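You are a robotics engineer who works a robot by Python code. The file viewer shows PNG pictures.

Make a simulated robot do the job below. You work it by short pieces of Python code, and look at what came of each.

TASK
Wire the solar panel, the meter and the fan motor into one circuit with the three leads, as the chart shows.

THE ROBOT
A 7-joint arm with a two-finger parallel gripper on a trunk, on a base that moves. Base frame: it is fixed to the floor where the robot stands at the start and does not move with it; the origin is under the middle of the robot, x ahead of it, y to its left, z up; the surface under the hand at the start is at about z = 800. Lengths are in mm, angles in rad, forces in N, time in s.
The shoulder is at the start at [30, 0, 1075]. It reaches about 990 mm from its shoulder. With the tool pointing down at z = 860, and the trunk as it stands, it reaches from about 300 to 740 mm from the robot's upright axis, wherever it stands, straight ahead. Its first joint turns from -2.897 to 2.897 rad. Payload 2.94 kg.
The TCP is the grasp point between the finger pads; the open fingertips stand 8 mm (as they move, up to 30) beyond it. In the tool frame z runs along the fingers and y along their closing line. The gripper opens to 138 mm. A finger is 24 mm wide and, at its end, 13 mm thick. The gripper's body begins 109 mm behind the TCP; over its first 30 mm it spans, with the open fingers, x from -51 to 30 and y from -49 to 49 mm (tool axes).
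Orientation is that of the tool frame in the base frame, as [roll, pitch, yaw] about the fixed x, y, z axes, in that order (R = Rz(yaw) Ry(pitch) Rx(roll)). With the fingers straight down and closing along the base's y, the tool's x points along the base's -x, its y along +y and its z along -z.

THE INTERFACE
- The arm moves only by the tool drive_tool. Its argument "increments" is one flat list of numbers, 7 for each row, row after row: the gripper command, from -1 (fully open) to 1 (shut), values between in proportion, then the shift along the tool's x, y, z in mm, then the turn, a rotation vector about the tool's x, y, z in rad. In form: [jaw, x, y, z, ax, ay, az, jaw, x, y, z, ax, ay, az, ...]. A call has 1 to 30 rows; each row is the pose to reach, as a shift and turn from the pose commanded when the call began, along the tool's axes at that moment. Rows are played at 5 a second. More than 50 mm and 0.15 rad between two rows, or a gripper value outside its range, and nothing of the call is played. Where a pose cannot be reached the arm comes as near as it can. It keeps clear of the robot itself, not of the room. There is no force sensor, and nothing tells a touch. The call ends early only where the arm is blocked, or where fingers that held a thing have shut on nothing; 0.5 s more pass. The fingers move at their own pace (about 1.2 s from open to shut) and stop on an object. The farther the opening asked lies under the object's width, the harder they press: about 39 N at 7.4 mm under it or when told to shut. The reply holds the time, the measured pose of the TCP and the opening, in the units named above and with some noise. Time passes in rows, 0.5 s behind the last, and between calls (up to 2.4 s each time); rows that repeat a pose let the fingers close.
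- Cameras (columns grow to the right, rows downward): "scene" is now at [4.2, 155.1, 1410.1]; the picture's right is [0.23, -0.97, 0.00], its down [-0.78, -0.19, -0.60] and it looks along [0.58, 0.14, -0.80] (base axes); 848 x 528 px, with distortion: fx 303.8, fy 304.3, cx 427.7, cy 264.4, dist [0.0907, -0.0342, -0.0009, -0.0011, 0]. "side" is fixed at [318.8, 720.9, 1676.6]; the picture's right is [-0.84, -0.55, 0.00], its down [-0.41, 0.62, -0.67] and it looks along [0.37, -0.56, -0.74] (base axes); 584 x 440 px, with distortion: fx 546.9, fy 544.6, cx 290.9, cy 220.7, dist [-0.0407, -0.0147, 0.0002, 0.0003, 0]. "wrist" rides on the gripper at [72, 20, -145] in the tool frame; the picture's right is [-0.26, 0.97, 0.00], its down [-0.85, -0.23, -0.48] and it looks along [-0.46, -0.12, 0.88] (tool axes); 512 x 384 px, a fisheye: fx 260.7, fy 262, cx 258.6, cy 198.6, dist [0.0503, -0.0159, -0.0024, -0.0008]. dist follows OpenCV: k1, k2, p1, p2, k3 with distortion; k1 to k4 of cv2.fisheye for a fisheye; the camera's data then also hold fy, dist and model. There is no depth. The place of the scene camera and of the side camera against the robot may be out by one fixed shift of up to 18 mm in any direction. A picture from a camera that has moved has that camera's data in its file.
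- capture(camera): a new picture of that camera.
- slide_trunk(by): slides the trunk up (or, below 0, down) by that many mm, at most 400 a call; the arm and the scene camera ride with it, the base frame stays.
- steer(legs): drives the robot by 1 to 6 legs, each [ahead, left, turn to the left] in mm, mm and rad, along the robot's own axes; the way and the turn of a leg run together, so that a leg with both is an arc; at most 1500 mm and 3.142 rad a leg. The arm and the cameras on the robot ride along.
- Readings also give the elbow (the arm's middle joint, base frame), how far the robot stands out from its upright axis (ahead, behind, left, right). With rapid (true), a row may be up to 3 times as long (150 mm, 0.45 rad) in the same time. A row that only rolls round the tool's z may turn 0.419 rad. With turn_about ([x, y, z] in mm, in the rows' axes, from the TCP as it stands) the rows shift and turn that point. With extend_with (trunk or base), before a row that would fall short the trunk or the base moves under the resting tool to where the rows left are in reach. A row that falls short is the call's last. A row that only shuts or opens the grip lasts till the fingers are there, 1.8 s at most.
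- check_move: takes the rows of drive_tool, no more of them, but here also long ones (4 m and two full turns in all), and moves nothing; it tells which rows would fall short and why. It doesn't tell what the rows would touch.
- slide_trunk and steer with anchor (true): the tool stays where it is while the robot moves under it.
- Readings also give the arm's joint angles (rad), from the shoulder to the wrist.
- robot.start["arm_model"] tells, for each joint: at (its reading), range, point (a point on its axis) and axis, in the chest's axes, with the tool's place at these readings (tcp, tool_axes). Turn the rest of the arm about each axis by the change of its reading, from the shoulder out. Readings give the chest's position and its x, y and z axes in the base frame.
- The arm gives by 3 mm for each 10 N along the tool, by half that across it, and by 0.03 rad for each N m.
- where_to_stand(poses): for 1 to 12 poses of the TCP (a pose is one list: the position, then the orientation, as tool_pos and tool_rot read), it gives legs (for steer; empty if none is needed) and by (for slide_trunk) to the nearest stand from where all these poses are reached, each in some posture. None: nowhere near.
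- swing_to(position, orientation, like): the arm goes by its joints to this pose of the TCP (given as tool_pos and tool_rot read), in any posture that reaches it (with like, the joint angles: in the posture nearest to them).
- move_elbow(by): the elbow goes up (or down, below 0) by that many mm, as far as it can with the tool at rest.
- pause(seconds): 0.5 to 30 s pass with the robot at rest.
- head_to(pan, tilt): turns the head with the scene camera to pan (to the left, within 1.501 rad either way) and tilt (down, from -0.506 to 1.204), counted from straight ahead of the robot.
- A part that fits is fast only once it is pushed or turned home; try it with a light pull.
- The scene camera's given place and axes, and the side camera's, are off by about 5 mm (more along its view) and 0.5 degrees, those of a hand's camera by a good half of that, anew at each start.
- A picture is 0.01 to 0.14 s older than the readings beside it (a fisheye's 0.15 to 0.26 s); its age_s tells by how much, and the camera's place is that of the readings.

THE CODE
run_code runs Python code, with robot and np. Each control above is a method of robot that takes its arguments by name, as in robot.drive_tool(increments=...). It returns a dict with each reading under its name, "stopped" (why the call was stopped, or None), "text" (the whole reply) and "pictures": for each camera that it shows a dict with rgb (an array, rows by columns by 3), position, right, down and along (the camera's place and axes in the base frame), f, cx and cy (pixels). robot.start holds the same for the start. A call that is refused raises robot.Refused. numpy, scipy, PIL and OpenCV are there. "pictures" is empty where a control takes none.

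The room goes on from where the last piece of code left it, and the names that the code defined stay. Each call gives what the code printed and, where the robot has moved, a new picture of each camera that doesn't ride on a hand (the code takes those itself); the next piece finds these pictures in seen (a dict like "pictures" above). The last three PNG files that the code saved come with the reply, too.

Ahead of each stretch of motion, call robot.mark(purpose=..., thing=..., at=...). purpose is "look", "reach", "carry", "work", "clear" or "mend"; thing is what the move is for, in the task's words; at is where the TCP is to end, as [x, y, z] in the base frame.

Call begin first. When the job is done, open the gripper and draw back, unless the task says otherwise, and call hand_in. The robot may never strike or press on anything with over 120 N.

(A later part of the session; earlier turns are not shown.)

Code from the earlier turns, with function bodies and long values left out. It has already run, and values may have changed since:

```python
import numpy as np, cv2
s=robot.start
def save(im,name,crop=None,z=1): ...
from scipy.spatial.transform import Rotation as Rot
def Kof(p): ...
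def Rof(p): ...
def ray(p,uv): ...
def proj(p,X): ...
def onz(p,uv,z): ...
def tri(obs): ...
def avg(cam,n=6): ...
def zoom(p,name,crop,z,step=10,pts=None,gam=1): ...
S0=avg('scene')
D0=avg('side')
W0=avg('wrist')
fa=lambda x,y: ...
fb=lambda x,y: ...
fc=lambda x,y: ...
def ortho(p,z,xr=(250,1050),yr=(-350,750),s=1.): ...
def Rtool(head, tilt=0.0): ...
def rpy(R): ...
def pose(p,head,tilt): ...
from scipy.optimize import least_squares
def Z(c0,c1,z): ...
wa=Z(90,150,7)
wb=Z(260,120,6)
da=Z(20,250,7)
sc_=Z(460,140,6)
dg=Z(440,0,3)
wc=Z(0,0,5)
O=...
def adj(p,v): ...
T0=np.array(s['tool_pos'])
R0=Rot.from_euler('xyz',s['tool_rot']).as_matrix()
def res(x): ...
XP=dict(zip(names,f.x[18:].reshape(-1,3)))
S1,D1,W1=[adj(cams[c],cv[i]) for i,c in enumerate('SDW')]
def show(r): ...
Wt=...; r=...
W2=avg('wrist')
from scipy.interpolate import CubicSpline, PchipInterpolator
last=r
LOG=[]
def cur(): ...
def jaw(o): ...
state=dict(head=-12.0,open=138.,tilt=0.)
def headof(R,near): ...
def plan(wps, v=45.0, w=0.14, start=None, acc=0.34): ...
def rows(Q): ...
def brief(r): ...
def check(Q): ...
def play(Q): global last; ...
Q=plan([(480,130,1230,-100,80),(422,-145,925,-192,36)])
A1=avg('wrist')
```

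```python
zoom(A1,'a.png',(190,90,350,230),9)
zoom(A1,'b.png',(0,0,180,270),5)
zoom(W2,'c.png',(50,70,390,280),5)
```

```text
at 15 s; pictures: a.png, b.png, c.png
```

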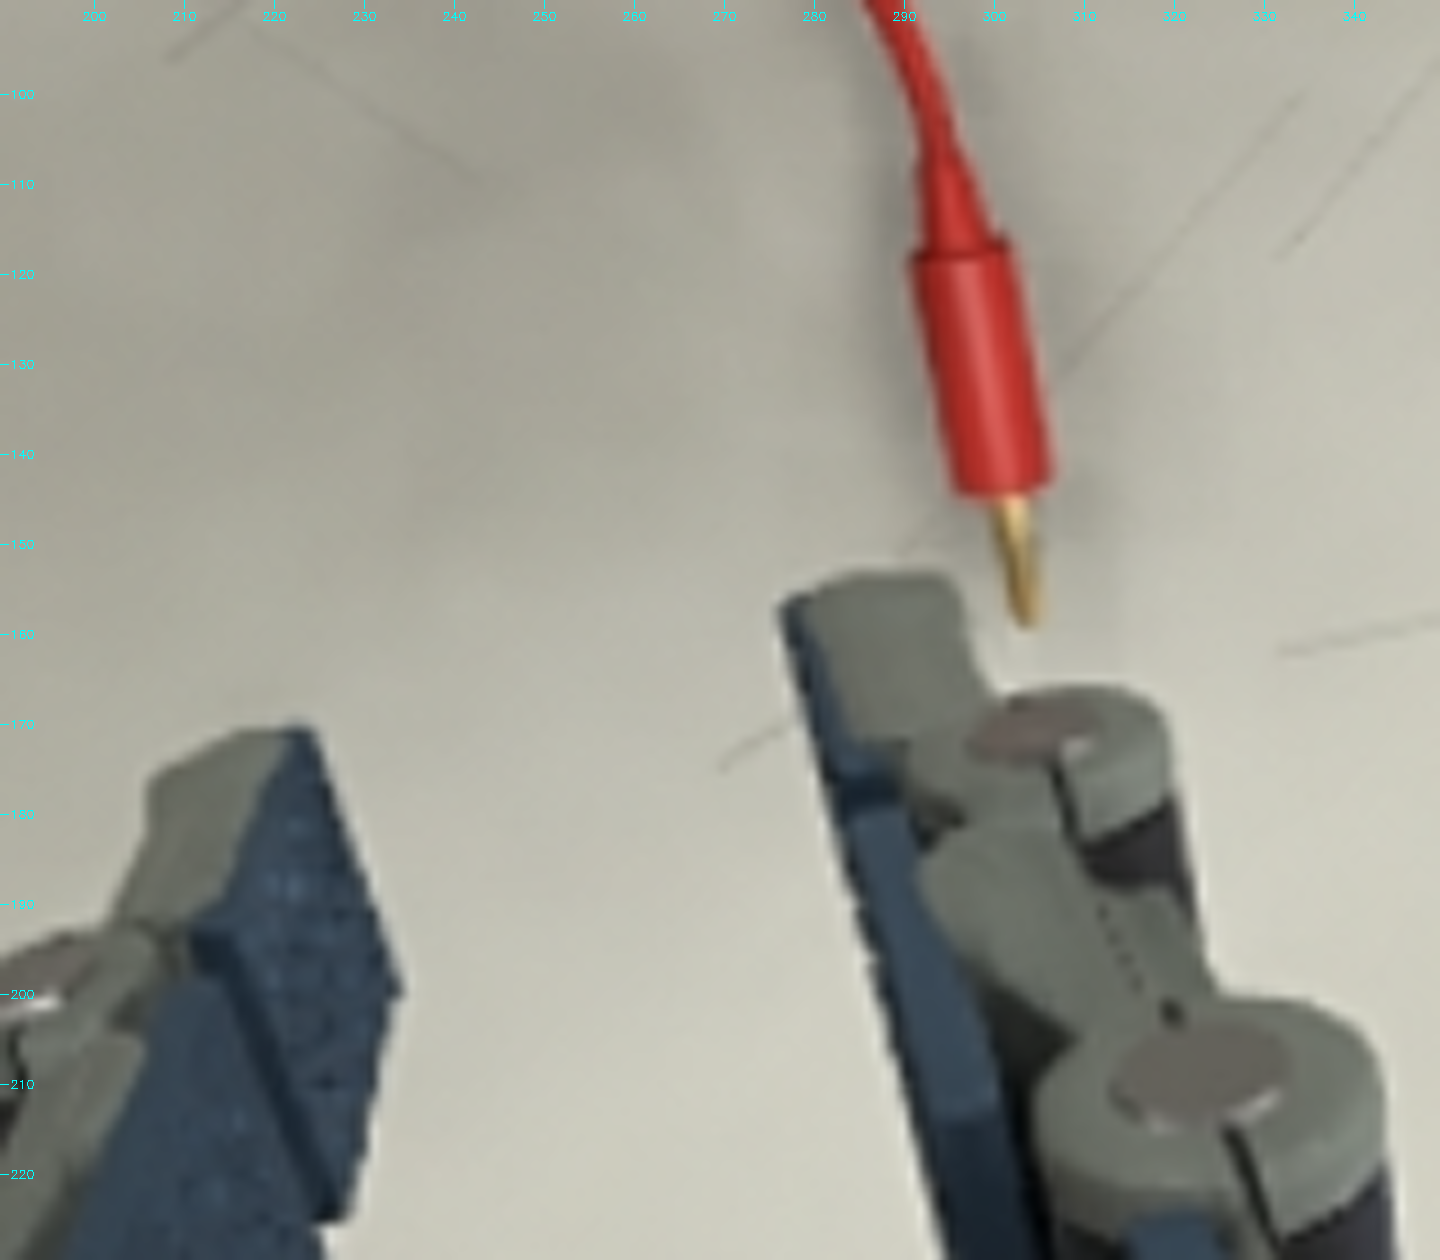

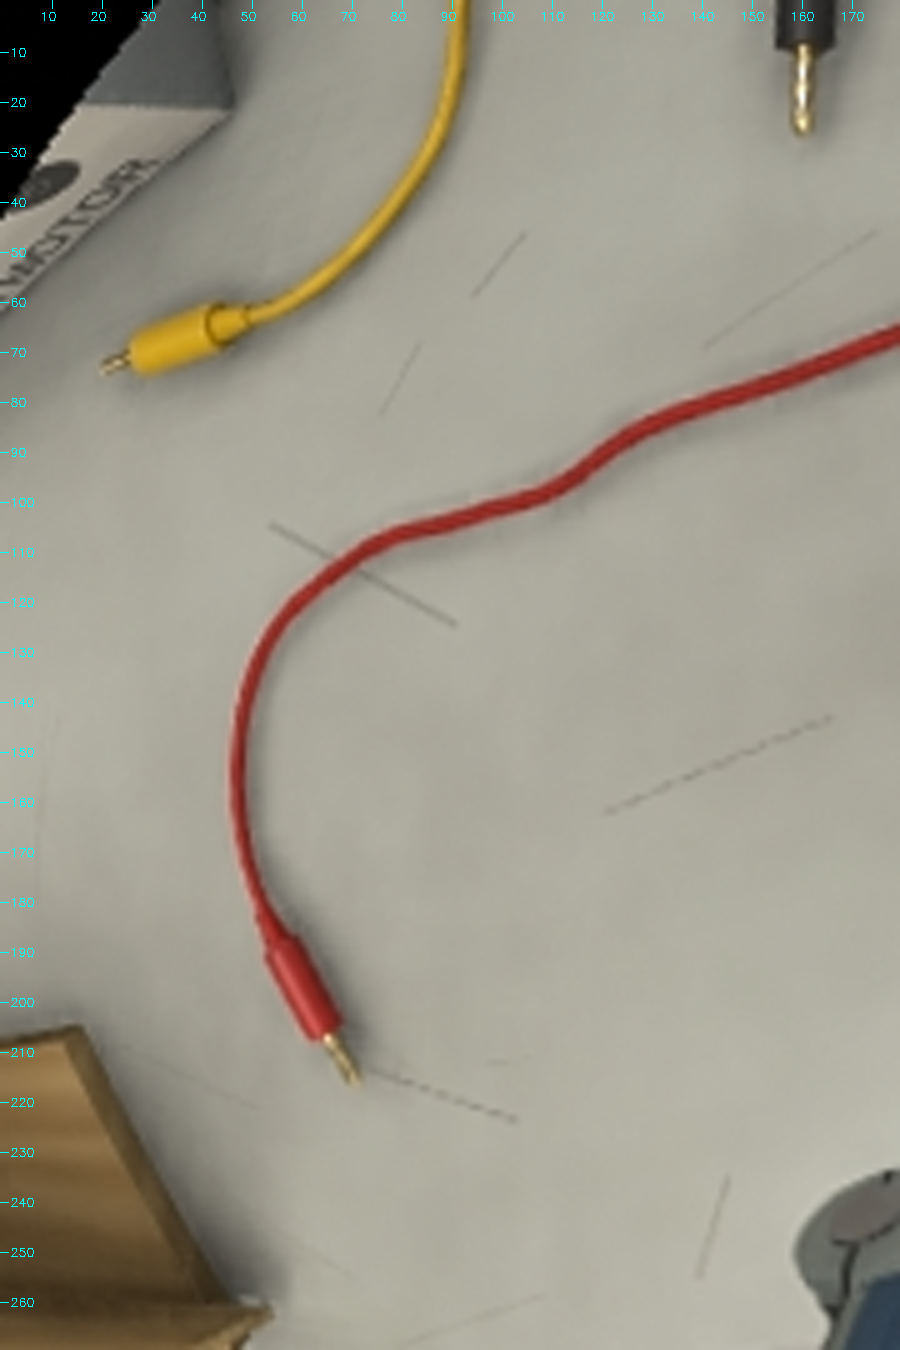

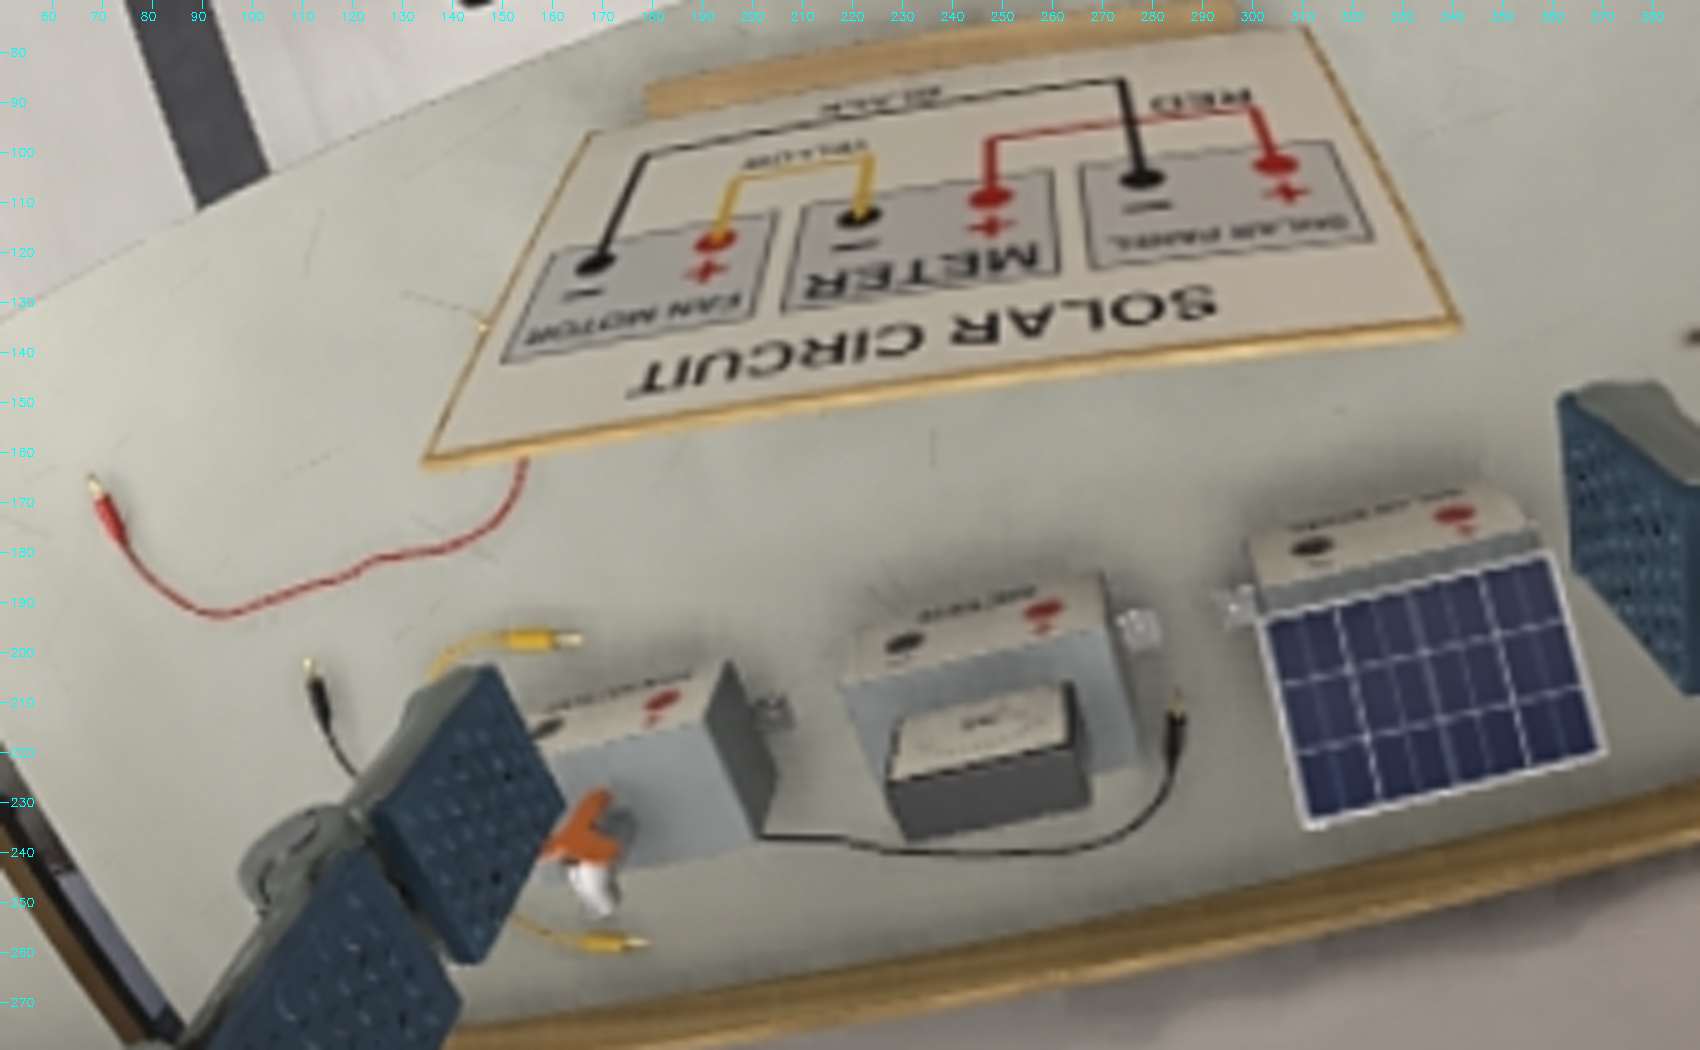

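```python
Rtc=R0.T@Rof(W0);ptc=R0.T@(W0['position']-T0)
p1,R1=cur();print(ptc,R1.T@(A1['position']-p1));print(np.round(Rtc,4).tolist(),np.round(R1.T@Rof(A1),4).tolist())
Rtc=Rot.from_matrix([Rtc,R1.T@Rof(A1)]).mean().as_matrix();ptc=(ptc+R1.T@(A1['position']-p1))/2
def mk(p,pos,R):
    q=dict(p);q['position']=pos;q['right'],q['down'],q['along']=R.T;return q
def toolof(p):
    R=Rof(p)@Rtc.T;return p['position']-R@ptc,R
def camT(he): return mk(W0,ptc+he[:3],Rot.from_rotvec(he[3:]).as_matrix()@Rtc)
def camW(p,he,dv=np.zeros(6)):
    t,R=toolof(p);t=t+dv[:3];R=Rot.from_rotvec(dv[3:]).as_matrix()@R
    return mk(p,t+R@(ptc+he[:3]),R@Rot.from_rotvec(he[3:]).as_matrix()@Rtc)
a=Z(190,90,9);b=Z(0,0,5);c=Z(50,70,5)
def add(view,d):
    for k,uv in d.items(): O.setdefault(k,{})[view]=uv
add('A1',{'redR':a(1027,628),'redL':b(356,1085),'yelN':b(100,369),'blkN':b(803,135),'fan-':b(44,187),'s1':b(517,1121),'s2':b(604,813),'s3':b(832,717),'s4':b(456,625),'s5':b(269,523)})
add('W',{'s1':wa(824,71),'s2':wa(624,290),'s3':wa(472,311),'s4':wa(727,427),'s5':wa(861,520)})
add('W2',{'redR':c(92,475),'blkN':c(308,659),'yelN':c(582,638),'yelF':c(649,942),'fan+':c(662,700),'met-':c(904,643),'met+':c(1043,609),'sol-':c(1313,547),'sol+':c(1455,514),
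 'c1':c(595,264),'c2':c(715,241),'c3':c(860,216),'c4':c(991,197),'c5':c(1142,179),'c6':c(1275,164),'cTR':c(420,467),'cTL':c(1464,329),'pTR':c(1305,831),'pBR':c(1257,616),'pTL':c(1608,754),'pBL':c(1551,551),'mTFR':c(887,780),'mTFL':c(1073,738),'fTFL':c(705,714),'fBFL':c(728,659),'blkF':c(1178,689)})
add('D',{'sol+':da(583,986),'sol-':da(872,766),'pTL':da(47,573),'pBL':da(345,984),'blkF':da(991,401)})
views=dict(W=W0,W2=W2,A1=A1)
FING=[(1,1,138,wb(612,178)),(-1,1,138,wb(628,385)),(1,-1,138,wa(412,371)),(-1,-1,138,wa(514,570)),(1,-1,36,a(308,725)),(-1,-1,36,a(403,990)),(1,1,36,a(777,607))]
SAMEZ=[['redR','redL','yelN','yelF','blkN','blkF'],['fan+','fan-','met+','met-','sol+','sol-'],['s1','s2','s3','s4','s5']]
def BA(verbose=True):
    global HE,XP,Dc,Sc,DV,CT,FP
    names=[k for k in O if len(O[k])>1];vn=list(views);allv=dict(views,S=S0,D=D0)
    X0=np.array([tri([(allv[c],uv) for c,uv in O[k].items()])[0] for k in names])
    idx={v:[i for i,k in enumerate(names) if v in O[k]] for v in allv};UV={v:np.array([O[names[i]][v] for i in idx[v]]) for v in allv}
    n0=22+6*len(vn)
    def cams_(x):
        cs={v:camW(views[v],x[:6],x[22+6*i:28+6*i]) for i,v in enumerate(vn)};cs['S']=adj(S0,x[6:12]);cs['D']=adj(D0,x[12:18]);return cs
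    def res(x):
        cs=cams_(x);X=x[n0:].reshape(-1,3);r=[]
        for v in allv: r.append(((proj(cs[v],X[idx[v]])-UV[v])/.4).ravel())
        w,z138,z36,dop=x[18:22]+[11.5,8,28,0]
        r.append(((proj(camT(x[:6]),[(sx*w,sy*(o+dop)/2,z138 if o>100 else z36) for sx,sy,o,uv in FING])-[q[3] for q in FING])/.7).ravel())
        for g in SAMEZ:
            z=X[[names.index(k) for k in g if k in names],2];r.append((z-z.mean())/.4)
        r.append(x[:n0]/np.array([3]*3+[.005]*3+([12]*3+[.009]*3)*2+[1,1,5,1]+([.8]*3+[.002]*3)*len(vn)))
        return np.concatenate(r)
    f=least_squares(res,np.r_[np.zeros(n0),X0.ravel()],x_scale='jac',loss='soft_l1',f_scale=1.5,max_nfev=40)
    x=f.x;sd=np.sqrt(np.diag(np.linalg.inv(f.jac.T@f.jac)));cs=cams_(x)
    HE=x[:6];XP=dict(zip(names,x[n0:].reshape(-1,3)));Dc=cs['D'];Sc=cs['S'];CT=camT(HE);FP=x[18:22]+[11.5,8,28,0];DV=dict(zip(vn,x[22:n0].reshape(-1,6)))
    print('cost',f.cost,len(f.fun)-len(x),'HE',HE[:3],np.degrees(HE[3:]).round(2).tolist(),sd[:3],'fing',FP,sd[18:22])
    print('S',x[6:9],np.degrees(x[9:12]),'D',x[12:15],np.degrees(x[15:18]))
    for v in vn: print(v,DV[v][:3],np.degrees(DV[v][3:]).round(2).tolist())
    for k,e in zip(names,sd[n0:].reshape(-1,3)):
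        if verbose is True or (verbose and k in verbose): print(k,XP[k],e,{c:round(float(np.linalg.norm(proj(cs[c],XP[k])-uv)),1) for c,uv in O[k].items()})
BA()
```

```text
[  72.3   19.3 -143.3] [  72.7   20.7 -143.2]
[[-0.263, -0.8491, -0.458], [0.9648, -0.2299, -0.1277], [0.0031, -0.4755, 0.8797]] [[-0.2614, -0.8477, -0.4617], [0.9652, -0.2307, -0.1228], [-0.0024, -0.4778, 0.8785]]
cost 82.57393128773228 157 HE [-2.8  0.9  7.8] [-0.29, 0.19, -0.34] [0.6 0.5 1.4] fing [11.7  7.3 28.4  0.3] [0.2 1.1 1.4 0.6]
S [ 12.5  -7.1 -14.9] [ 0.1  0.1 -0.4] D [  8.8  -6.8 -12.5] [ 0.1 -0.   0.1]
W [-0.4 -0.1 -1. ] [0.07, 0.1, -0.12]
W2 [0.7 0.3 0.2] [0.04, -0.12, 0.01]
A1 [-0.3 -0.2  0.8] [0.12, -0.06, 0.83]
fan+ [691.8 109.8 833.3] [1.3 1.2 2.1] {'W': 0.1, 'D': 0.1, 'S': 0.4, 'W2': 0.4}
fan- [674.8  31.  833. ] [1.2 1.1 2.1] {'W': 0.2, 'D': 0.2, 'S': 0.5, 'A1': 0.7}
fTFL [699.3 144.9 869.2] [1.6 1.4 2.7] {'W': 0.7, 'D': 0.7, 'S': 0.6, 'W2': 1.0}
fTFR [669.8  -0.4 868.3] [1.6 1.6 2.6] {'W': 0.9, 'D': 0.2, 'S': 0.3}
fTBL [785.6 124.9 866. ] [1.9 1.6 2.6] {'W': 0.5, 'D': 0.4, 'S': 0.5}
fBFL [698.5 143.6 798.1] [1.6 1.4 2.8] {'W': 0.7, 'D': 0.2, 'S': 0.4, 'W2': 0.3}
redR [ 379.7 -183.5  800.4] [1.  1.  2.1] {'W': 0.3, 'D': 0.7, 'S': 0.1, 'A1': 0.4, 'W2': 0.8}
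redL [448.2 130.  800. ] [0.9 0.9 2.1] {'W': 0.1, 'D': 0.1, 'S': 0.6, 'A1': 0.3}
yelN [644.2  67.7 800.1] [1.1 1.1 2.1] {'W': 0.6, 'D': 0.2, 'S': 0.2, 'A1': 0.2, 'W2': 0.2}
yelF [860.1 -35.4 800.2] [1.8 1.8 2.2] {'D': 0.2, 'S': 0.1, 'W2': 0.4}
blkN [ 566.8 -116.9  800.2] [1.  1.  2.2] {'D': 0.3, 'S': 0.4, 'A1': 0.1, 'W2': 0.3}
met- [723.7 257.4 833.2] [1.5 1.3 2.1] {'W': 0.2, 'D': 0.1, 'W2': 0.3}
met+ [740.4 336.2 833.2] [1.6 1.3 2.1] {'W': 0.1, 'D': 0.1, 'W2': 0.2}
cTR [ 488.5  212.1 1061.7] [0.9 0.8 1.9] {'W': 0.4, 'D': 0.2, 'S': 0.2, 'W2': 0.2}
cTL [ 613.2  561.6 1060.8] [1.5 1.2 2.2] {'D': 0.4, 'S': 0.7, 'W2': 0.1}
cBR [400.3 244.4 807.3] [1.1 1.1 2.9] {'W': 0.2, 'D': 0.7, 'S': 0.8}
c1 [461.1 267.  946.4] [0.9 0.8 2.1] {'W': 0.1, 'D': 0.1, 'S': 0.1, 'W2': 0.3}
c2 [479.3 318.  947.3] [1.  0.9 2.1] {'W': 0.1, 'D': 0.1, 'S': 0.1, 'W2': 0.1}
c3 [499.6 376.  947.3] [1.1 0.9 2.1] {'W': 0.4, 'D': 0.1, 'S': 0.3, 'W2': 0.1}
c4 [517.6 427.  947.9] [1.2 1.  2.2] {'D': 0.2, 'S': 0.3, 'W2': 0.1}
c5 [538.5 484.8 946.9] [1.3 1.1 2.2] {'D': 0.0, 'S': 0.1, 'W2': 0.1}
c6 [556.3 536.  946.9] [1.5 1.2 2.3] {'D': 0.1, 'S': 0.1, 'W2': 0.2}
pTR [858.  424.5 948.1] [2.1 1.5 2.3] {'W': 0.1, 'D': 0.4, 'S': 0.1, 'W2': 0.7}
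pBR [775.5 442.2 876.1] [2.  1.5 2.7] {'W': 0.2, 'D': 0.3, 'W2': 0.4}
mTFR [746.8 246.4 934.3] [1.8 1.4 2.4] {'W': 0.8, 'D': 0.5, 'S': 1.1, 'W2': 0.4}
mTFL [766.  336.7 933.8] [1.7 1.3 2.3] {'W': 0.1, 'D': 0.5, 'S': 0.3, 'W2': 1.4}
mBFL [765.3 336.7 874. ] [1.9 1.4 2.7] {'W': 0.2, 'D': 0.2}
fanblade [707.5  71.  890. ] [1.6 1.4 2.5] {'W': 0.8, 'D': 0.9, 'S': 0.1}
s1 [414.4  91.9 794.3] [1.  1.1 2.2] {'A1': 0.3, 'W': 0.3}
s2 [469.9   5.2 794.8] [0.9 1.1 2.2] {'A1': 0.4, 'W': 2.7}
s3 [461.  -58.2 794.7] [0.9 0.9 2.2] {'A1': 0.2, 'W': 0.5}
s4 [527.1  13.  794.4] [0.9 1.  2.2] {'A1': 0.2, 'W': 0.5}
s5 [578.3  46.2 794.4] [1.1 1.1 2.2] {'A1': 0.2, 'W': 0.8}
sol- [772.2 483.9 833.2] [1.9 1.5 2.2] {'W2': 0.1, 'D': 0.1}
sol+ [789.2 562.5 833.2] [2.1 1.6 2.2] {'W2': 0.2, 'D': 0.1}
pTL [889.6 581.5 950.3] [3.5 1.7 4. ] {'W2': 0.1, 'D': 0.0}
pBL [810.2 599.  875.1] [3.2 1.7 4.5] {'W2': 0.3, 'D': 0.2}
blkF [837.8 377.2 800.1] [2.  1.6 2.2] {'W2': 0.3, 'D': 0.2}
at 15 s; pictures: none, as the robot has not moved
```

```python
AM=s['arm_model']
def FK(q,chest,hd):
    p=np.array(AM['tcp'],float);R=np.array(AM['tool_axes']).T
    for i in range(6,-1,-1):
        ax=np.array(AM['axis'][i]);ax=ax/np.linalg.norm(ax);M=Rot.from_rotvec(ax*(q[i]-AM['at'][i])).as_matrix();c=np.array(AM['point'][i])
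        p=c+M@(p-c);R=M@R
    C=Rot.from_euler('z',hd).as_matrix();return np.array(chest)+C@p,C@R
hd=-np.arcsin(.2062)
for P,tp,tr,q,ch,h in [(W0,s['tool_pos'],s['tool_rot'],s['joint angles'],s['chest position'],0),(Wt,[332.1,235.2,1341.6],[-3.131,-0.013,3.139],[0.241,0.03,0.925,1.534,-0.023,1.609,0.688],[.2,.4,1213.8],0),
  (W2,[525,449.8,1342.6],[-3.13,-.015,2.931],[0.241,0.03,0.925,1.532,-0.023,1.611,0.688],[149.2,286.8,1213.9],hd),(A1,last['tool_pos'],last['tool_rot'],last['joint angles'],last['chest position'],hd)]:
    R=Rot.from_euler('xyz',tr).as_matrix();pf,Rf=FK(q,ch,h)
    print('rd',R.T@(P['position']-tp),(R.T@P['right']).round(4).tolist(),(R.T@P['along']).round(4).tolist())
    print('  fk',Rf.T@(P['position']-pf),(Rf.T@P['right']).round(4).tolist(),(Rf.T@P['along']).round(4).tolist(),'tp-fk',tp-pf)
print([robot.capture(camera='wrist')['pictures']['wrist']['position'] for i in range(3)]);print(robot.capture(camera='wrist')['text'])
```

```text
rd [  72.3   19.3 -143.3] [-0.263, 0.9649, 0.0031] [-0.458, -0.1277, 0.8797]
  fk [  73.3   19.7 -142.8] [-0.2628, 0.9649, 0.0014] [-0.4602, -0.1267, 0.8787] tp-fk [-0.7  0.6 -0.4]
rd [  71.5   20.8 -145.7] [-0.2623, 0.965, 0.0034] [-0.4567, -0.1272, 0.8804]
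  fk [  74.1   19.4 -145.3] [-0.2602, 0.9655, 0.0017] [-0.4592, -0.1253, 0.8794] tp-fk [-2.2 -1.  -0.2]
rd [  72.6   18.8 -144.1] [-0.2638, 0.9646, 0.0003] [-0.4572, -0.1253, 0.8806]
  fk [  72.7   19.8 -144. ] [-0.2619, 0.9651, 0.0001] [-0.4579, -0.1243, 0.8803] tp-fk [ 0.3  1.2 -0. ]
rd [  72.7   20.7 -143.2] [-0.2614, 0.9652, -0.0024] [-0.4617, -0.1228, 0.8785]
  fk [  72.1   20.4 -144.2] [-0.2618, 0.9651, -0.003] [-0.4616, -0.1224, 0.8786] tp-fk [-0.5  0.4  1. ]
[array([ 487.3, -180.8, 1067.3]), array([ 487.3, -180.8, 1067.3]), array([ 487.3, -180.8, 1067.3])]
taken
at 15 s; pictures: none, as the robot has not moved
```

```python
print(W0['position'],Wt['position'],W0['along'].tolist(),Wt['along'].tolist())
az=np.radians(15.2);el=np.radians(28.4)
rt=np.array([-np.sin(az),np.cos(az),0]);al=np.array([-np.cos(az)*np.sin(el),-np.sin(az)*np.sin(el),np.cos(el)])
Rtc=np.array([rt,np.cross(al,rt),al]).T;ptc=np.array([72.4,19.7,-144.6])
O['s2'].pop('W');SAMEZ[2].remove('s2')
def lens(p,k):
    q=dict(p);q['f']=p['f']*(1+k[0]);q['fy']=p['fy']*(1+k[0]);q['cx']=p['cx']+k[1];q['cy']=p['cy']+k[2];return q
def BA(verbose=True,sl=1e-3,so=1e-3,sv=1.):
    global HE,XP,Dc,Sc,DV,CT,FP,LK,CS
    names=[k for k in O if len(O[k])>1];vn=list(views);allv=dict(views,S=S0,D=D0)
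    X0=np.array([tri([(allv[c],uv) for c,uv in O[k].items()])[0] for k in names])
    idx={v:[i for i,k in enumerate(names) if v in O[k]] for v in allv};UV={v:np.array([O[names[i]][v] for i in idx[v]]) for v in allv}
    n0=34+6*len(vn)
    def cams_(x):
        cs={v:lens(camW(views[v],x[:6],x[34+6*i:40+6*i]+(np.array([x[31],x[32],0,0,0,x[33]]) if v=='W' else 0)),x[22:25]) for i,v in enumerate(vn)}
        cs['S']=lens(adj(S0,x[6:12]),x[25:28]);cs['D']=lens(adj(D0,x[12:18]),x[28:31]);return cs
    def res(x):
        cs=cams_(x);X=x[n0:].reshape(-1,3);r=[]
        for v in allv:
            if idx[v]: r.append(((proj(cs[v],X[idx[v]])-UV[v])/.35).ravel())
        w,z138,z36,dop=x[18:22]+[11.5,8,28,0]
        r.append(((proj(lens(camT(x[:6]),x[22:25]),[(sx*w,sy*(o+dop)/2,z138 if o>100 else z36) for sx,sy,o,uv in FING])-[q[3] for q in FING])/1.).ravel())
        for g in SAMEZ:
            z=X[[names.index(k) for k in g if k in names],2];r.append((z-z.mean())/.4)
        r.append(x[:n0]/np.array([3]*3+[.005]*3+([12]*3+[.009]*3)*2+[1,1,5,1]+[.01*sl,2*sl,2*sl]*3+[4*so,4*so,.01*so]+([.8*sv]*3+[.002*sv]*3)*len(vn)))
        return np.concatenate(r)
    f=least_squares(res,np.r_[np.zeros(n0),X0.ravel()],x_scale='jac',max_nfev=40)
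    x=f.x;sd=np.sqrt(np.diag(np.linalg.inv(f.jac.T@f.jac)));cs=CS=cams_(x)
    HE=x[:6];LK=x[22:25];XP=dict(zip(names,x[n0:].reshape(-1,3)));Dc=cs['D'];Sc=cs['S'];CT=lens(camT(HE),LK);FP=x[18:22]+[11.5,8,28,0];DV=dict(zip(vn,x[34:n0].reshape(-1,6)))
    print('cost',round(f.cost,1),len(f.fun)-len(x),'HE',HE[:3],np.degrees(HE[3:]).round(2).tolist(),sd[:3],'fing',FP,sd[18:22])
    print(' S',x[6:9],np.degrees(x[9:12]),'D',x[12:15],np.degrees(x[15:18]),'lens',x[22:31].round(3).tolist(),'odo',x[31:34].round(3).tolist())
    for v in vn: print(' ',v,DV[v][:3],np.degrees(DV[v][3:]).round(2).tolist())
    for k,e in zip(names,sd[n0:].reshape(-1,3)):
        if verbose is True or (verbose and k in verbose): print(' ',k,XP[k],e,{c:round(float(np.linalg.norm(proj(cs[c],XP[k])-uv)),1) for c,uv in O[k].items()})
for kw in [dict(),dict(sl=1),dict(so=1),dict(sv=3),dict(sl=1,so=1)]:
    print(kw);BA(['redR','s1','sol+'],**kw)
```

```text
[ 263.3  257.3 1347.3] [ 262.6  257.7 1488. ] [0.4462, -0.1382, -0.8842] [0.4449, -0.13769999999999996, -0.8849]
{}
cost 114.6 155 HE [-2.7  1.   8.1] [-0.28, 0.19, -0.49] [0.7 0.5 1.3] fing [11.7  6.9 27.9  0.5] [0.3 0.9 1.5 0.7]
 S [ 12.1  -7.3 -15.4] [ 0.1  0.1 -0.4] D [  8.6  -6.3 -12.4] [ 0.1 -0.   0.1] lens [0.0, -0.0, -0.0, 0.0, -0.0, -0.0, 0.0, -0.0, -0.0] odo [-0.0, -0.0, -0.0]
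  W [-0.4 -0.3 -0.9] [0.07, 0.08, -0.24]
  W2 [0.8 0.4 0.4] [0.05, -0.14, -0.12]
  A1 [-0.5 -0.1  0.6] [0.12, -0.1, 0.48]
  redR [ 379.7 -183.5  799.9] [0.9 0.9 1.8] {'W': 0.2, 'D': 0.8, 'S': 0.2, 'A1': 0.6, 'W2': 0.9}
  s1 [415.   92.2 793.2] [0.8 0.9 1.8] {'A1': 0.1, 'W': 0.2}
  sol+ [789.9 563.  832.2] [1.8 1.4 1.8] {'W2': 0.2, 'D': 0.1}
{'sl': 1}
cost 112.8 155 HE [-2.3  1.4  7.4] [-0.17, 0.3, -0.4] [0.8 0.7 1.4] fing [11.7  7.  28.1  0.6] [0.3 0.9 1.5 0.7]
 S [ 11.5  -6.2 -13.9] [ 0.1  0.1 -0.4] D [  8.7  -5.3 -12. ] [-0.1 -0.1  0.1] lens [0.005, -0.224, -0.415, 0.005, -0.633, -0.205, 0.004, -1.062, -1.383] odo [-0.0, -0.0, -0.0]
  W [-0.4 -0.2 -0.8] [0.08, 0.07, -0.24]
  W2 [0.7 0.2 0.4] [0.03, -0.12, -0.13]
  A1 [-0.3  0.   0.5] [0.13, -0.11, 0.47]
  redR [ 380.  -183.1  799.7] [1.  0.9 1.9] {'W': 0.2, 'D': 0.8, 'S': 0.2, 'A1': 0.6, 'W2': 1.0}
  s1 [415.2  91.8 793.1] [0.8 1.  1.9] {'A1': 0.1, 'W': 0.2}
  sol+ [789.3 561.  831.7] [2.  2.2 1.9] {'W2': 0.1, 'D': 0.0}
{'so': 1}
cost 110.5 155 HE [-2.7  0.9  8.3] [-0.28, 0.16, -0.56] [0.7 0.5 1.3] fing [11.7  6.9 27.7  0.4] [0.3 0.9 1.5 0.7]
 S [ 11.8  -6.5 -15.3] [ 0.1  0.1 -0.5] D [  8.7  -6.2 -12.4] [ 0.1 -0.1  0.1] lens [0.0, -0.0, -0.0, 0.0, -0.0, -0.0, -0.0, -0.0, -0.0] odo [-0.764, 0.207, -0.008]
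  W [-0.  0. -1.] [0.06, 0.08, -0.02]
  W2 [0.6 0.3 0.5] [0.05, -0.14, -0.24]
  A1 [-0.6 -0.2  0.6] [0.11, -0.08, 0.4]
  redR [ 379.1 -183.7  799.4] [1.  0.9 1.9] {'W': 0.4, 'D': 0.8, 'S': 0.2, 'A1': 0.5, 'W2': 0.9}
  s1 [414.5  92.3 792.7] [0.9 1.  1.9] {'A1': 0.1, 'W': 0.2}
  sol+ [790.3 562.7 831.9] [1.9 1.5 1.8] {'W2': 0.2, 'D': 0.1}
{'sv': 3}
cost 92.8 155 HE [-2.3  1.6  7.9] [-0.15, 0.12, -0.28] [0.8 0.7 1.3] fing [11.7  6.9 28.2  0.8] [0.3 0.9 1.5 0.7]
 S [ 11.6  -5.4 -14.1] [ 0.1  0.1 -0.5] D [  9.3  -5.1 -11.9] [ 0.  -0.1 -0. ] lens [0.0, -0.0, 0.0, 0.0, 0.0, 0.0, 0.0, -0.0, -0.0] odo [-0.0, 0.0, -0.0]
  W [-0.5  0.6 -0.6] [0.17, 0.13, -0.23]
  W2 [1.1 0.7 0.8] [0.14, -0.13, -0.09]
  A1 [-1.5 -0.9  0.9] [0.28, -0.15, 0.86]
  redR [ 378.9 -183.8  800.7] [2.  2.2 3. ] {'W': 0.5, 'D': 0.5, 'S': 0.1, 'A1': 0.2, 'W2': 0.7}
  s1 [413.6  92.6 794.3] [1.7 1.7 3. ] {'A1': 0.2, 'W': 0.2}
  sol+ [790.2 562.4 833.6] [3.  2.6 2.9] {'W2': 0.2, 'D': 0.1}
{'sl': 1, 'so': 1}
cost 108.4 155 HE [-2.4  1.1  7.7] [-0.08, 0.26, -0.43] [0.8 0.7 1.4] fing [11.7  7.  27.9  0.4] [0.3 0.9 1.5 0.7]
 S [ 10.8  -5.6 -13.8] [ 0.1  0.1 -0.5] D [  9.   -5.9 -12.6] [-0.  -0.2  0.1] lens [0.004, -0.962, -0.162, 0.005, -0.567, -0.163, 0.002, -1.009, -1.413] odo [-0.933, 0.27, -0.008]
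  W [-0.   0.  -0.9] [0.06, 0.07, -0.02]
  W2 [0.5 0.2 0.5] [0.03, -0.11, -0.26]
  A1 [-0.5 -0.2  0.5] [0.11, -0.09, 0.4]
  redR [ 379.3 -183.4  799. ] [1.1 1.  1.9] {'W': 0.4, 'D': 0.8, 'S': 0.2, 'A1': 0.6, 'W2': 1.0}
  s1 [414.7  92.1 792.4] [0.9 1.  1.9] {'A1': 0.1, 'W': 0.2}
  sol+ [789.9 561.3 831.2] [2.  2.3 1.9] {'W2': 0.1, 'D': 0.1}
at 15 s; pictures: none, as the robot has not moved
```

```python
BA(False,sv=2)
def WC(p): return lens(camW(p,HE),LK)
CMD=Q[-1].copy()
def cur(): return CMD[:3].copy(),Rtool(CMD[3],CMD[5])
HIST=[]
def play(Q):
    global last,CMD,PW
    assert len(Q)<=30,len(Q)
    last=robot.drive_tool(increments=rows(Q));r=last;CMD=np.array(Q[-1],float)
    state.update(head=CMD[3],open=CMD[4],tilt=CMD[5])
    PW=avg('wrist');PW['cmd']=CMD.copy();PW['opening']=r['opening'];t,R=toolof(PW);p,Rc=cur();HIST.append((CMD.copy(),PW,r['text']))
    print('t',r['t'],'cmd',CMD,'cam-cmd',t-p,np.degrees(Rot.from_matrix(R@Rc.T).as_rotvec()).round(2).tolist(),'read-cmd',r['tool_pos']-p,'open',r['opening'])
    print('   q',r['joint angles'],'elbow',r['elbow'],'chest',r['chest position'],'STOP '+r['text'] if r['stopped'] else '')
    return not r['stopped']
c1=WC(A1);tip=onz(c1,a(1027,628),800);rear=onz(c1,a(957,247),800);fr=onz(c1,a(1006,488),800)
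d=(tip-rear)/np.linalg.norm(tip-rear);h=np.degrees(np.arctan2(d[1],d[0]))-360
print(tip,fr,rear,h,np.linalg.norm(tip-rear),np.linalg.norm(tip-fr))
g=tip-d*36
Q=plan([(g[0]+1,g[1]+8,875,h,36),(g[0],g[1],850,h,36)],v=30);play(Q)
A2=PW
zoom(A2,'a.png',(0,0,512,384),3,20,pts=proj(WC(A2),[tip,rear]))
zoom(A2,'b.png',(190,90,350,230),9)
```

```text
cost 98.0 155 HE [-2.4  1.4  7.9] [-0.19, 0.13, -0.36] [0.7 0.6 1.3] fing [11.7  6.9 28.1  0.7] [0.3 0.9 1.5 0.7]
 S [ 11.9  -5.9 -14.8] [ 0.1  0.1 -0.5] D [  9.2  -5.6 -12.3] [ 0.  -0.1 -0. ] lens [0.0, -0.0, 0.0, 0.0, 0.0, 0.0, 0.0, -0.0, -0.0] odo [-0.0, 0.0, -0.0]
  W [-0.4  0.2 -0.9] [0.14, 0.09, -0.27]
  W2 [1.1 0.5 0.5] [0.1, -0.15, -0.13]
  A1 [-1.1 -0.5  0.9] [0.22, -0.14, 0.73]
[ 379.3 -182.9  800. ] [ 396.1 -187.4  800. ] [ 424.2 -193.8  800. ] -193.58818956245767 46.17962906386388 17.447767358788017
t 16.1 cmd [ 414.3 -191.4  850.  -193.6   36.     0. ] cam-cmd [-4.   0.2  0.5] [0.24, 0.29, 0.29] read-cmd [-0.8  0.7 -0.5] open 36.0
   q [0.394, 1.114, -0.731, 1.632, 0.977, 0.806, 1.593] elbow [440.6, 69.8, 1349.3] chest [149.3, 286.7, 1214.1]
at 16 s; pictures: scene, side, a.png, b.png
```

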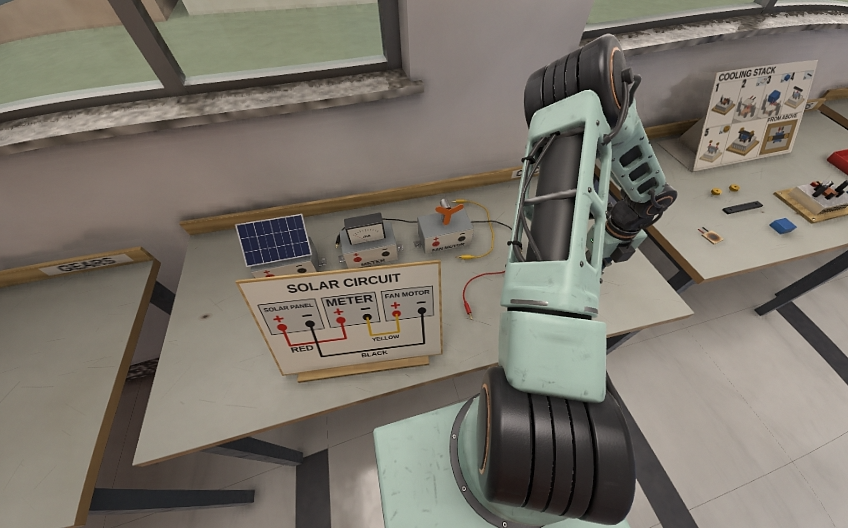

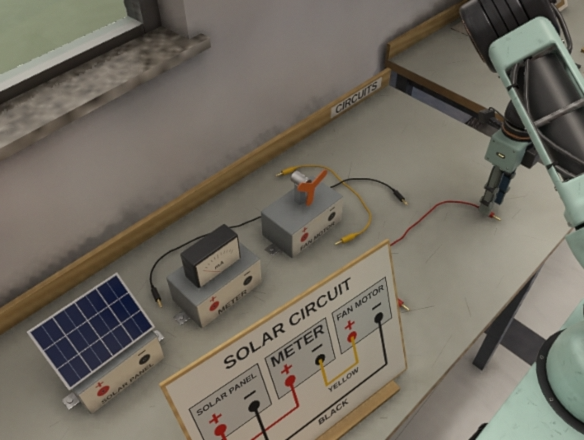

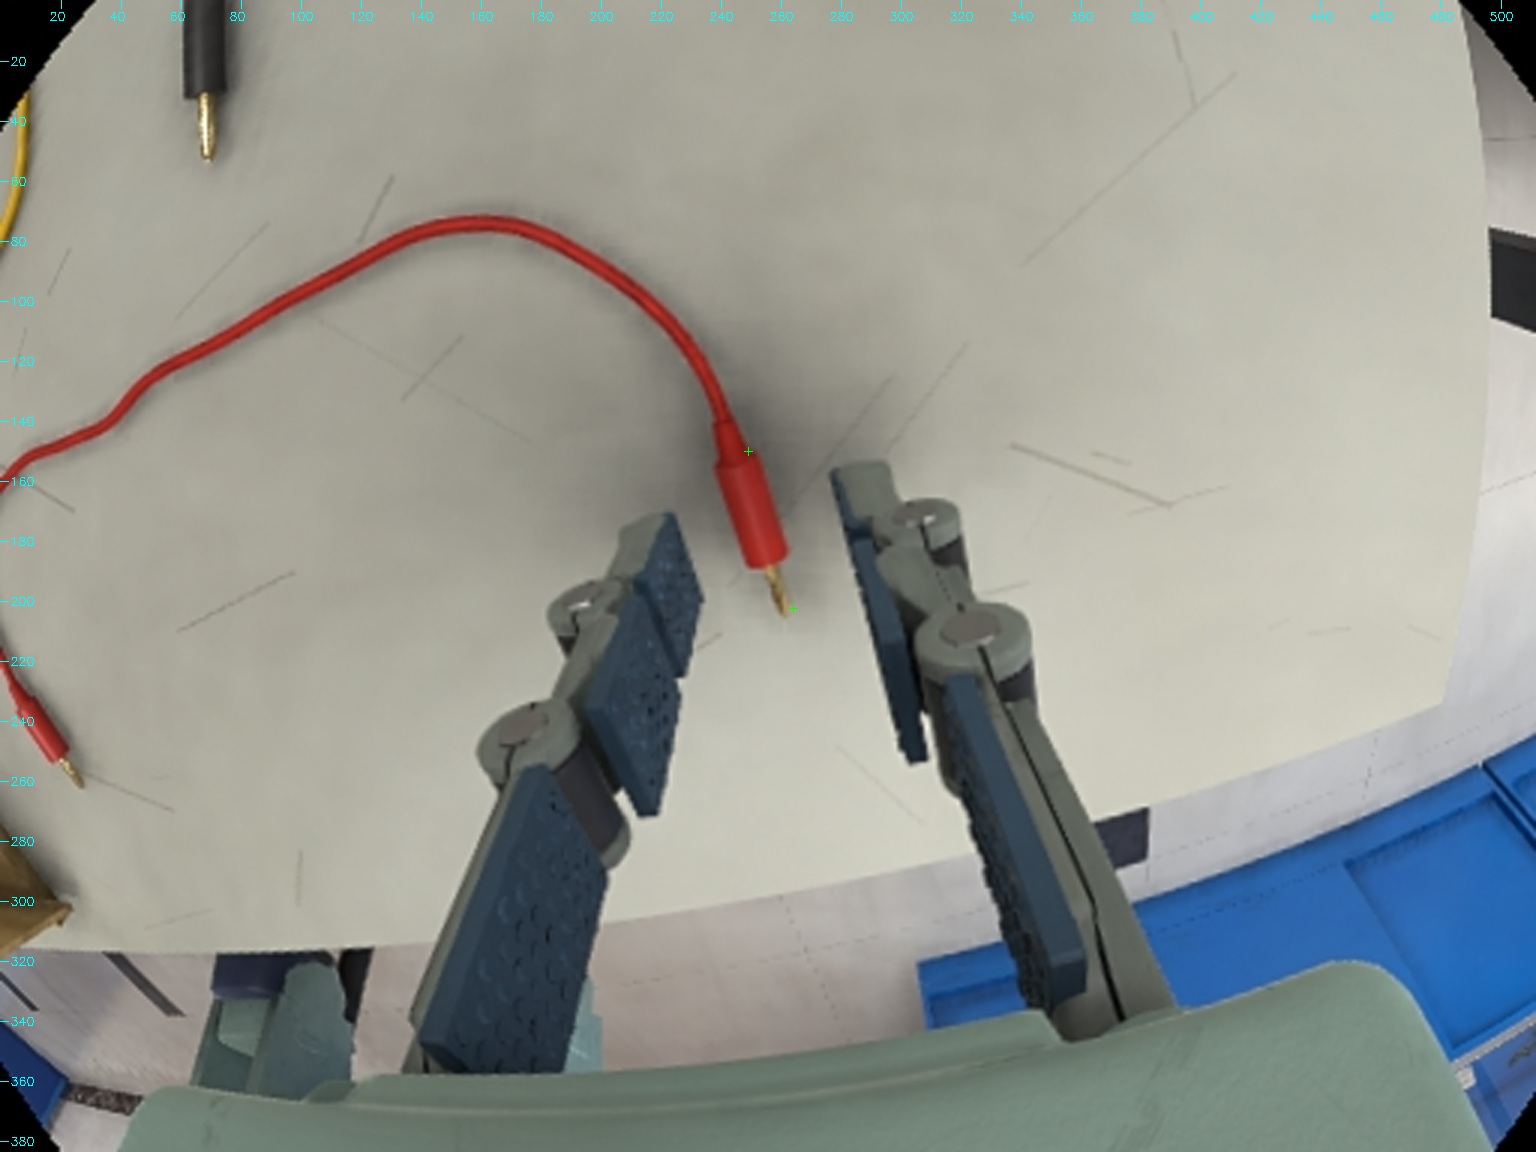

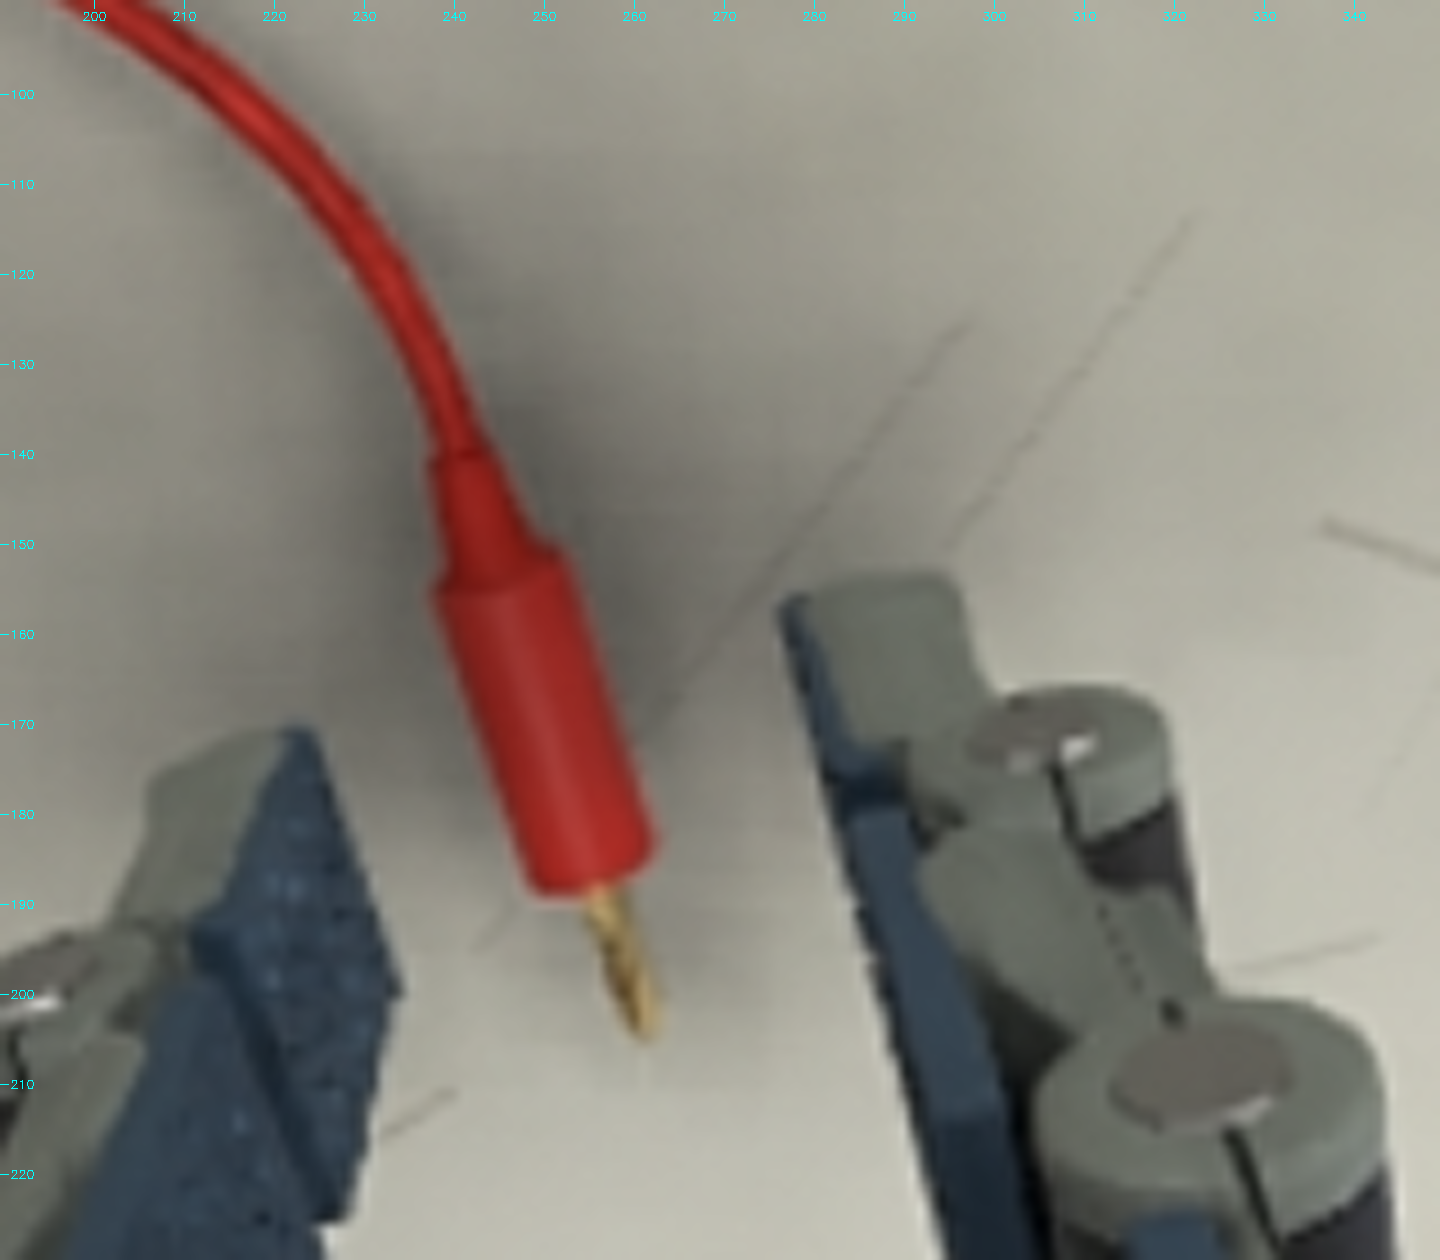

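```python
f3=Z(0,0,3)
p1_=dict(a=(1084,359),b=(1198,415),c=(1141,369),d=(1170,380),e=(1253,103),f=(1100,227),g=(643,115),h=(607,161),i=(526,139),j=(422,208),k=(685,243),l=(625,289),m=(1059,281),n=(1003,302),o=(1243,402),p=(1224,123),q=(437,705),r=(418,767),t=(315,139),u=(283,179),cor=(1412,608))
p2_=dict(a=(1010,444),b=(1173,505),c=(1091,452),d=(1131,464),e=(1236,73),f=(1024,264),g=(393,176),h=(359,242),i=(268,223),j=(176,319),k=(463,336),l=(402,401),m=(968,342),n=(893,377),o=(1228,487),p=(1196,106),q=(302,849),r=(298,907),t=(70,247),u=(48,296),cor=(1442,704))
add('A1',{'k'+k:f3(*v) for k,v in p1_.items()});add('A2',{'k'+k:f3(*v) for k,v in p2_.items()})
add('A2',dict(s2=f3(178,631),s3=f3(295,572),s1=f3(174,810),s4=f3(74,511),redR=a(650,1043),blkN=f3(208,161),redL=f3(83,788)))
add('W',dict(kcor=wc(155,725)))
SAMEZ[2]+=['k'+k for k in p1_]+['s2']
import re,json
def rd(text,key): return np.array(json.loads(re.search(re.escape(key)+r': (\[.*\])',text).group(1)))
def blend(p,cmd,text):
    t,R=toolof(p);tt=.6*cmd[:3]+.15*t+.25*rd(text,'tool_pos')
    RR=Rot.from_matrix([Rtool(cmd[3],cmd[5]),R,Rot.from_euler('xyz',rd(text,'tool_rot')).as_matrix()]).mean([.4,.3,.3]).as_matrix()
    return mk(p,tt+RR@ptc,RR@Rtc)
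views['A1']=blend(A1,np.array([422,-145,925,-192,36,0.]),LOG[0]);views['A2']=blend(A2,CMD,last['text'])
print(last['text'])
BA(['redR','s1','sol+','ka','kb','km','kn','kcor','blkN','redL'],sv=1.2,so=1)
print('tri nominal',tri([(WC(views[v]),O['redR'][v]) for v in('A1','A2')]))
t2,R2=toolof(views['A2']);t2=t2+DV['A2'][:3];print('tcp',t2,'table below tcp',t2[2]-XP['km'][2],'tip below',t2[2]-XP['redR'][2])
```

```text
t: 16.1
tool_pos: [413.5, -190.7, 849.5]
tool_rot: [-3.139, 0.003, -0.23]
opening: 36.0
joint angles: [0.394, 1.114, -0.731, 1.632, 0.977, 0.806, 1.593]
elbow: [440.6, 69.8, 1349.3]
joints allow a turn about the tool's z of: [1.571, -5.934]
trunk travel left (down, up): [-434.0, 19.0]
robot x, y, heading: [148.7, 287.3, -0.209]
stands out: [453.0, 283.0, 283.0, 463.0]
chest position: [149.3, 286.7, 1214.1]
chest axes: [[0.9785, -0.2062, -0.0001], [0.2062, 0.9785, 0.0001], [0.0001, -0.0001, 1.0]]
head pan, tilt: [-0.251, 0.949]
cost 130.7 213 HE [-2.4  1.3  8.4] [-0.17, 0.04, -0.5] [0.7 0.5 1.3] fing [11.7  6.9 27.7  0.5] [0.3 0.9 1.5 0.7]
 S [ 14.7  -5.6 -15.2] [ 0.   0.  -0.4] D [  8.6  -7.  -14.3] [-0.  -0.1  0.2] lens [0.0, -0.0, -0.0, 0.0, -0.0, 0.0, 0.0, -0.0, -0.0] odo [0.939, 0.742, -0.004]
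  W [ 0.1  0.  -0.8] [0.08, 0.12, -0.01]
  W2 [0.7 0.5 0.2] [0.1, -0.12, -0.1]
  A1 [-0.   0.6  0.3] [0.21, -0.13, 0.66]
  A2 [-0.9 -1.1  0.5] [-0.01, 0.11, -0.36]
  redR [ 381.8 -181.6  803.1] [0.9 0.8 1.6] {'W': 0.4, 'D': 0.7, 'S': 0.1, 'A1': 0.5, 'W2': 0.8, 'A2': 0.5}
  redL [449.7 131.  802.6] [0.8 0.8 1.6] {'W': 0.1, 'D': 0.1, 'S': 0.6, 'A1': 0.4, 'A2': 0.0}
  blkN [ 568.  -115.1  803. ] [0.8 0.8 1.6] {'D': 0.2, 'S': 0.4, 'A1': 0.1, 'W2': 0.4, 'A2': 0.2}
  s1 [416.4  93.3 796.1] [0.8 0.9 1.6] {'A1': 0.2, 'W': 0.1, 'A2': 0.2}
  sol+ [788.9 562.3 835.6] [1.8 1.4 1.7] {'W2': 0.2, 'D': 0.1}
  ka [ 395.2 -255.1  796.2] [1.  0.9 1.6] {'A1': 0.3, 'A2': 0.2}
  kb [ 357.3 -292.5  796.2] [1.1 1.  1.6] {'A1': 0.3, 'A2': 0.2}
  km [ 424.6 -255.7  796.2] [0.9 0.9 1.6] {'A1': 0.3, 'A2': 0.2}
  kn [ 425.1 -234.9  796.2] [0.9 0.8 1.6] {'A1': 0.4, 'A2': 0.3}
  kcor [ 216.2 -390.   796.1] [1.6 1.4 1.6] {'A1': 0.3, 'A2': 0.1, 'W': 0.3}
tri nominal (array([ 382.5, -181.5,  804.4]), array([0.7, 0.7]))
tcp [ 412.6 -192.3  850.5] table below tcp 54.24442970343523 tip below 47.329731351083865
at 16 s; pictures: none, as the robot has not moved
```

```python
def plug_in_tool(tip_uv,rear_uv,zt):
    tip=onz(CT,tip_uv,zt);rear=onz(CT,rear_uv,zt);L=np.linalg.norm(tip-rear);d=(tip-rear)/L
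    p,R=cur();dw=R@d;h=np.degrees(np.arctan2(dw[1],dw[0]));h+=360*np.round((CMD[3]-h)/360)
    g=p+R@(tip-d*37);print('tool tip',tip,'rear',rear,'L %.1f'%L,'grasp',g,'head %.1f'%h);return g,h
g,h=plug_in_tool(a(650,1043),a(498,574),47.6)
print([onz(CT,a(*q),47.6) for q in[(432,597),(565,552),(527,884),(657,842)]])
ZG=827.
Q=plan([(g[0],g[1],835,h,32),(g[0],g[1],ZG,h,26)],v=14);play(Q);A3=PW
zoom(A3,'a.png',(200,140,320,250),12)
```

```text
tool tip [-32.6  -2.8  47.6] rear [13.2 -3.9 47.6] L 45.9 grasp [ 419.3 -188.8  802.4] head -192.2
[array([12.8, -9.7, 47.6]), array([13.6,  2. , 47.6]), array([-14.5,  -9.2,  47.6]), array([-13.5,   2.8,  47.6])]
t 17.2 cmd [ 419.3 -188.8  827.  -192.2   26.     0. ] cam-cmd [-2.6 -0.1  1.4] [0.04, 0.18, 0.25] read-cmd [-3.   0.3  1.8] open 25.6
   q [0.393, 1.155, -0.717, 1.616, 1.014, 0.787, 1.564] elbow [448.8, 73.3, 1334.2] chest [149.0, 287.2, 1214.0]
at 17 s; pictures: scene, side, a.png
```

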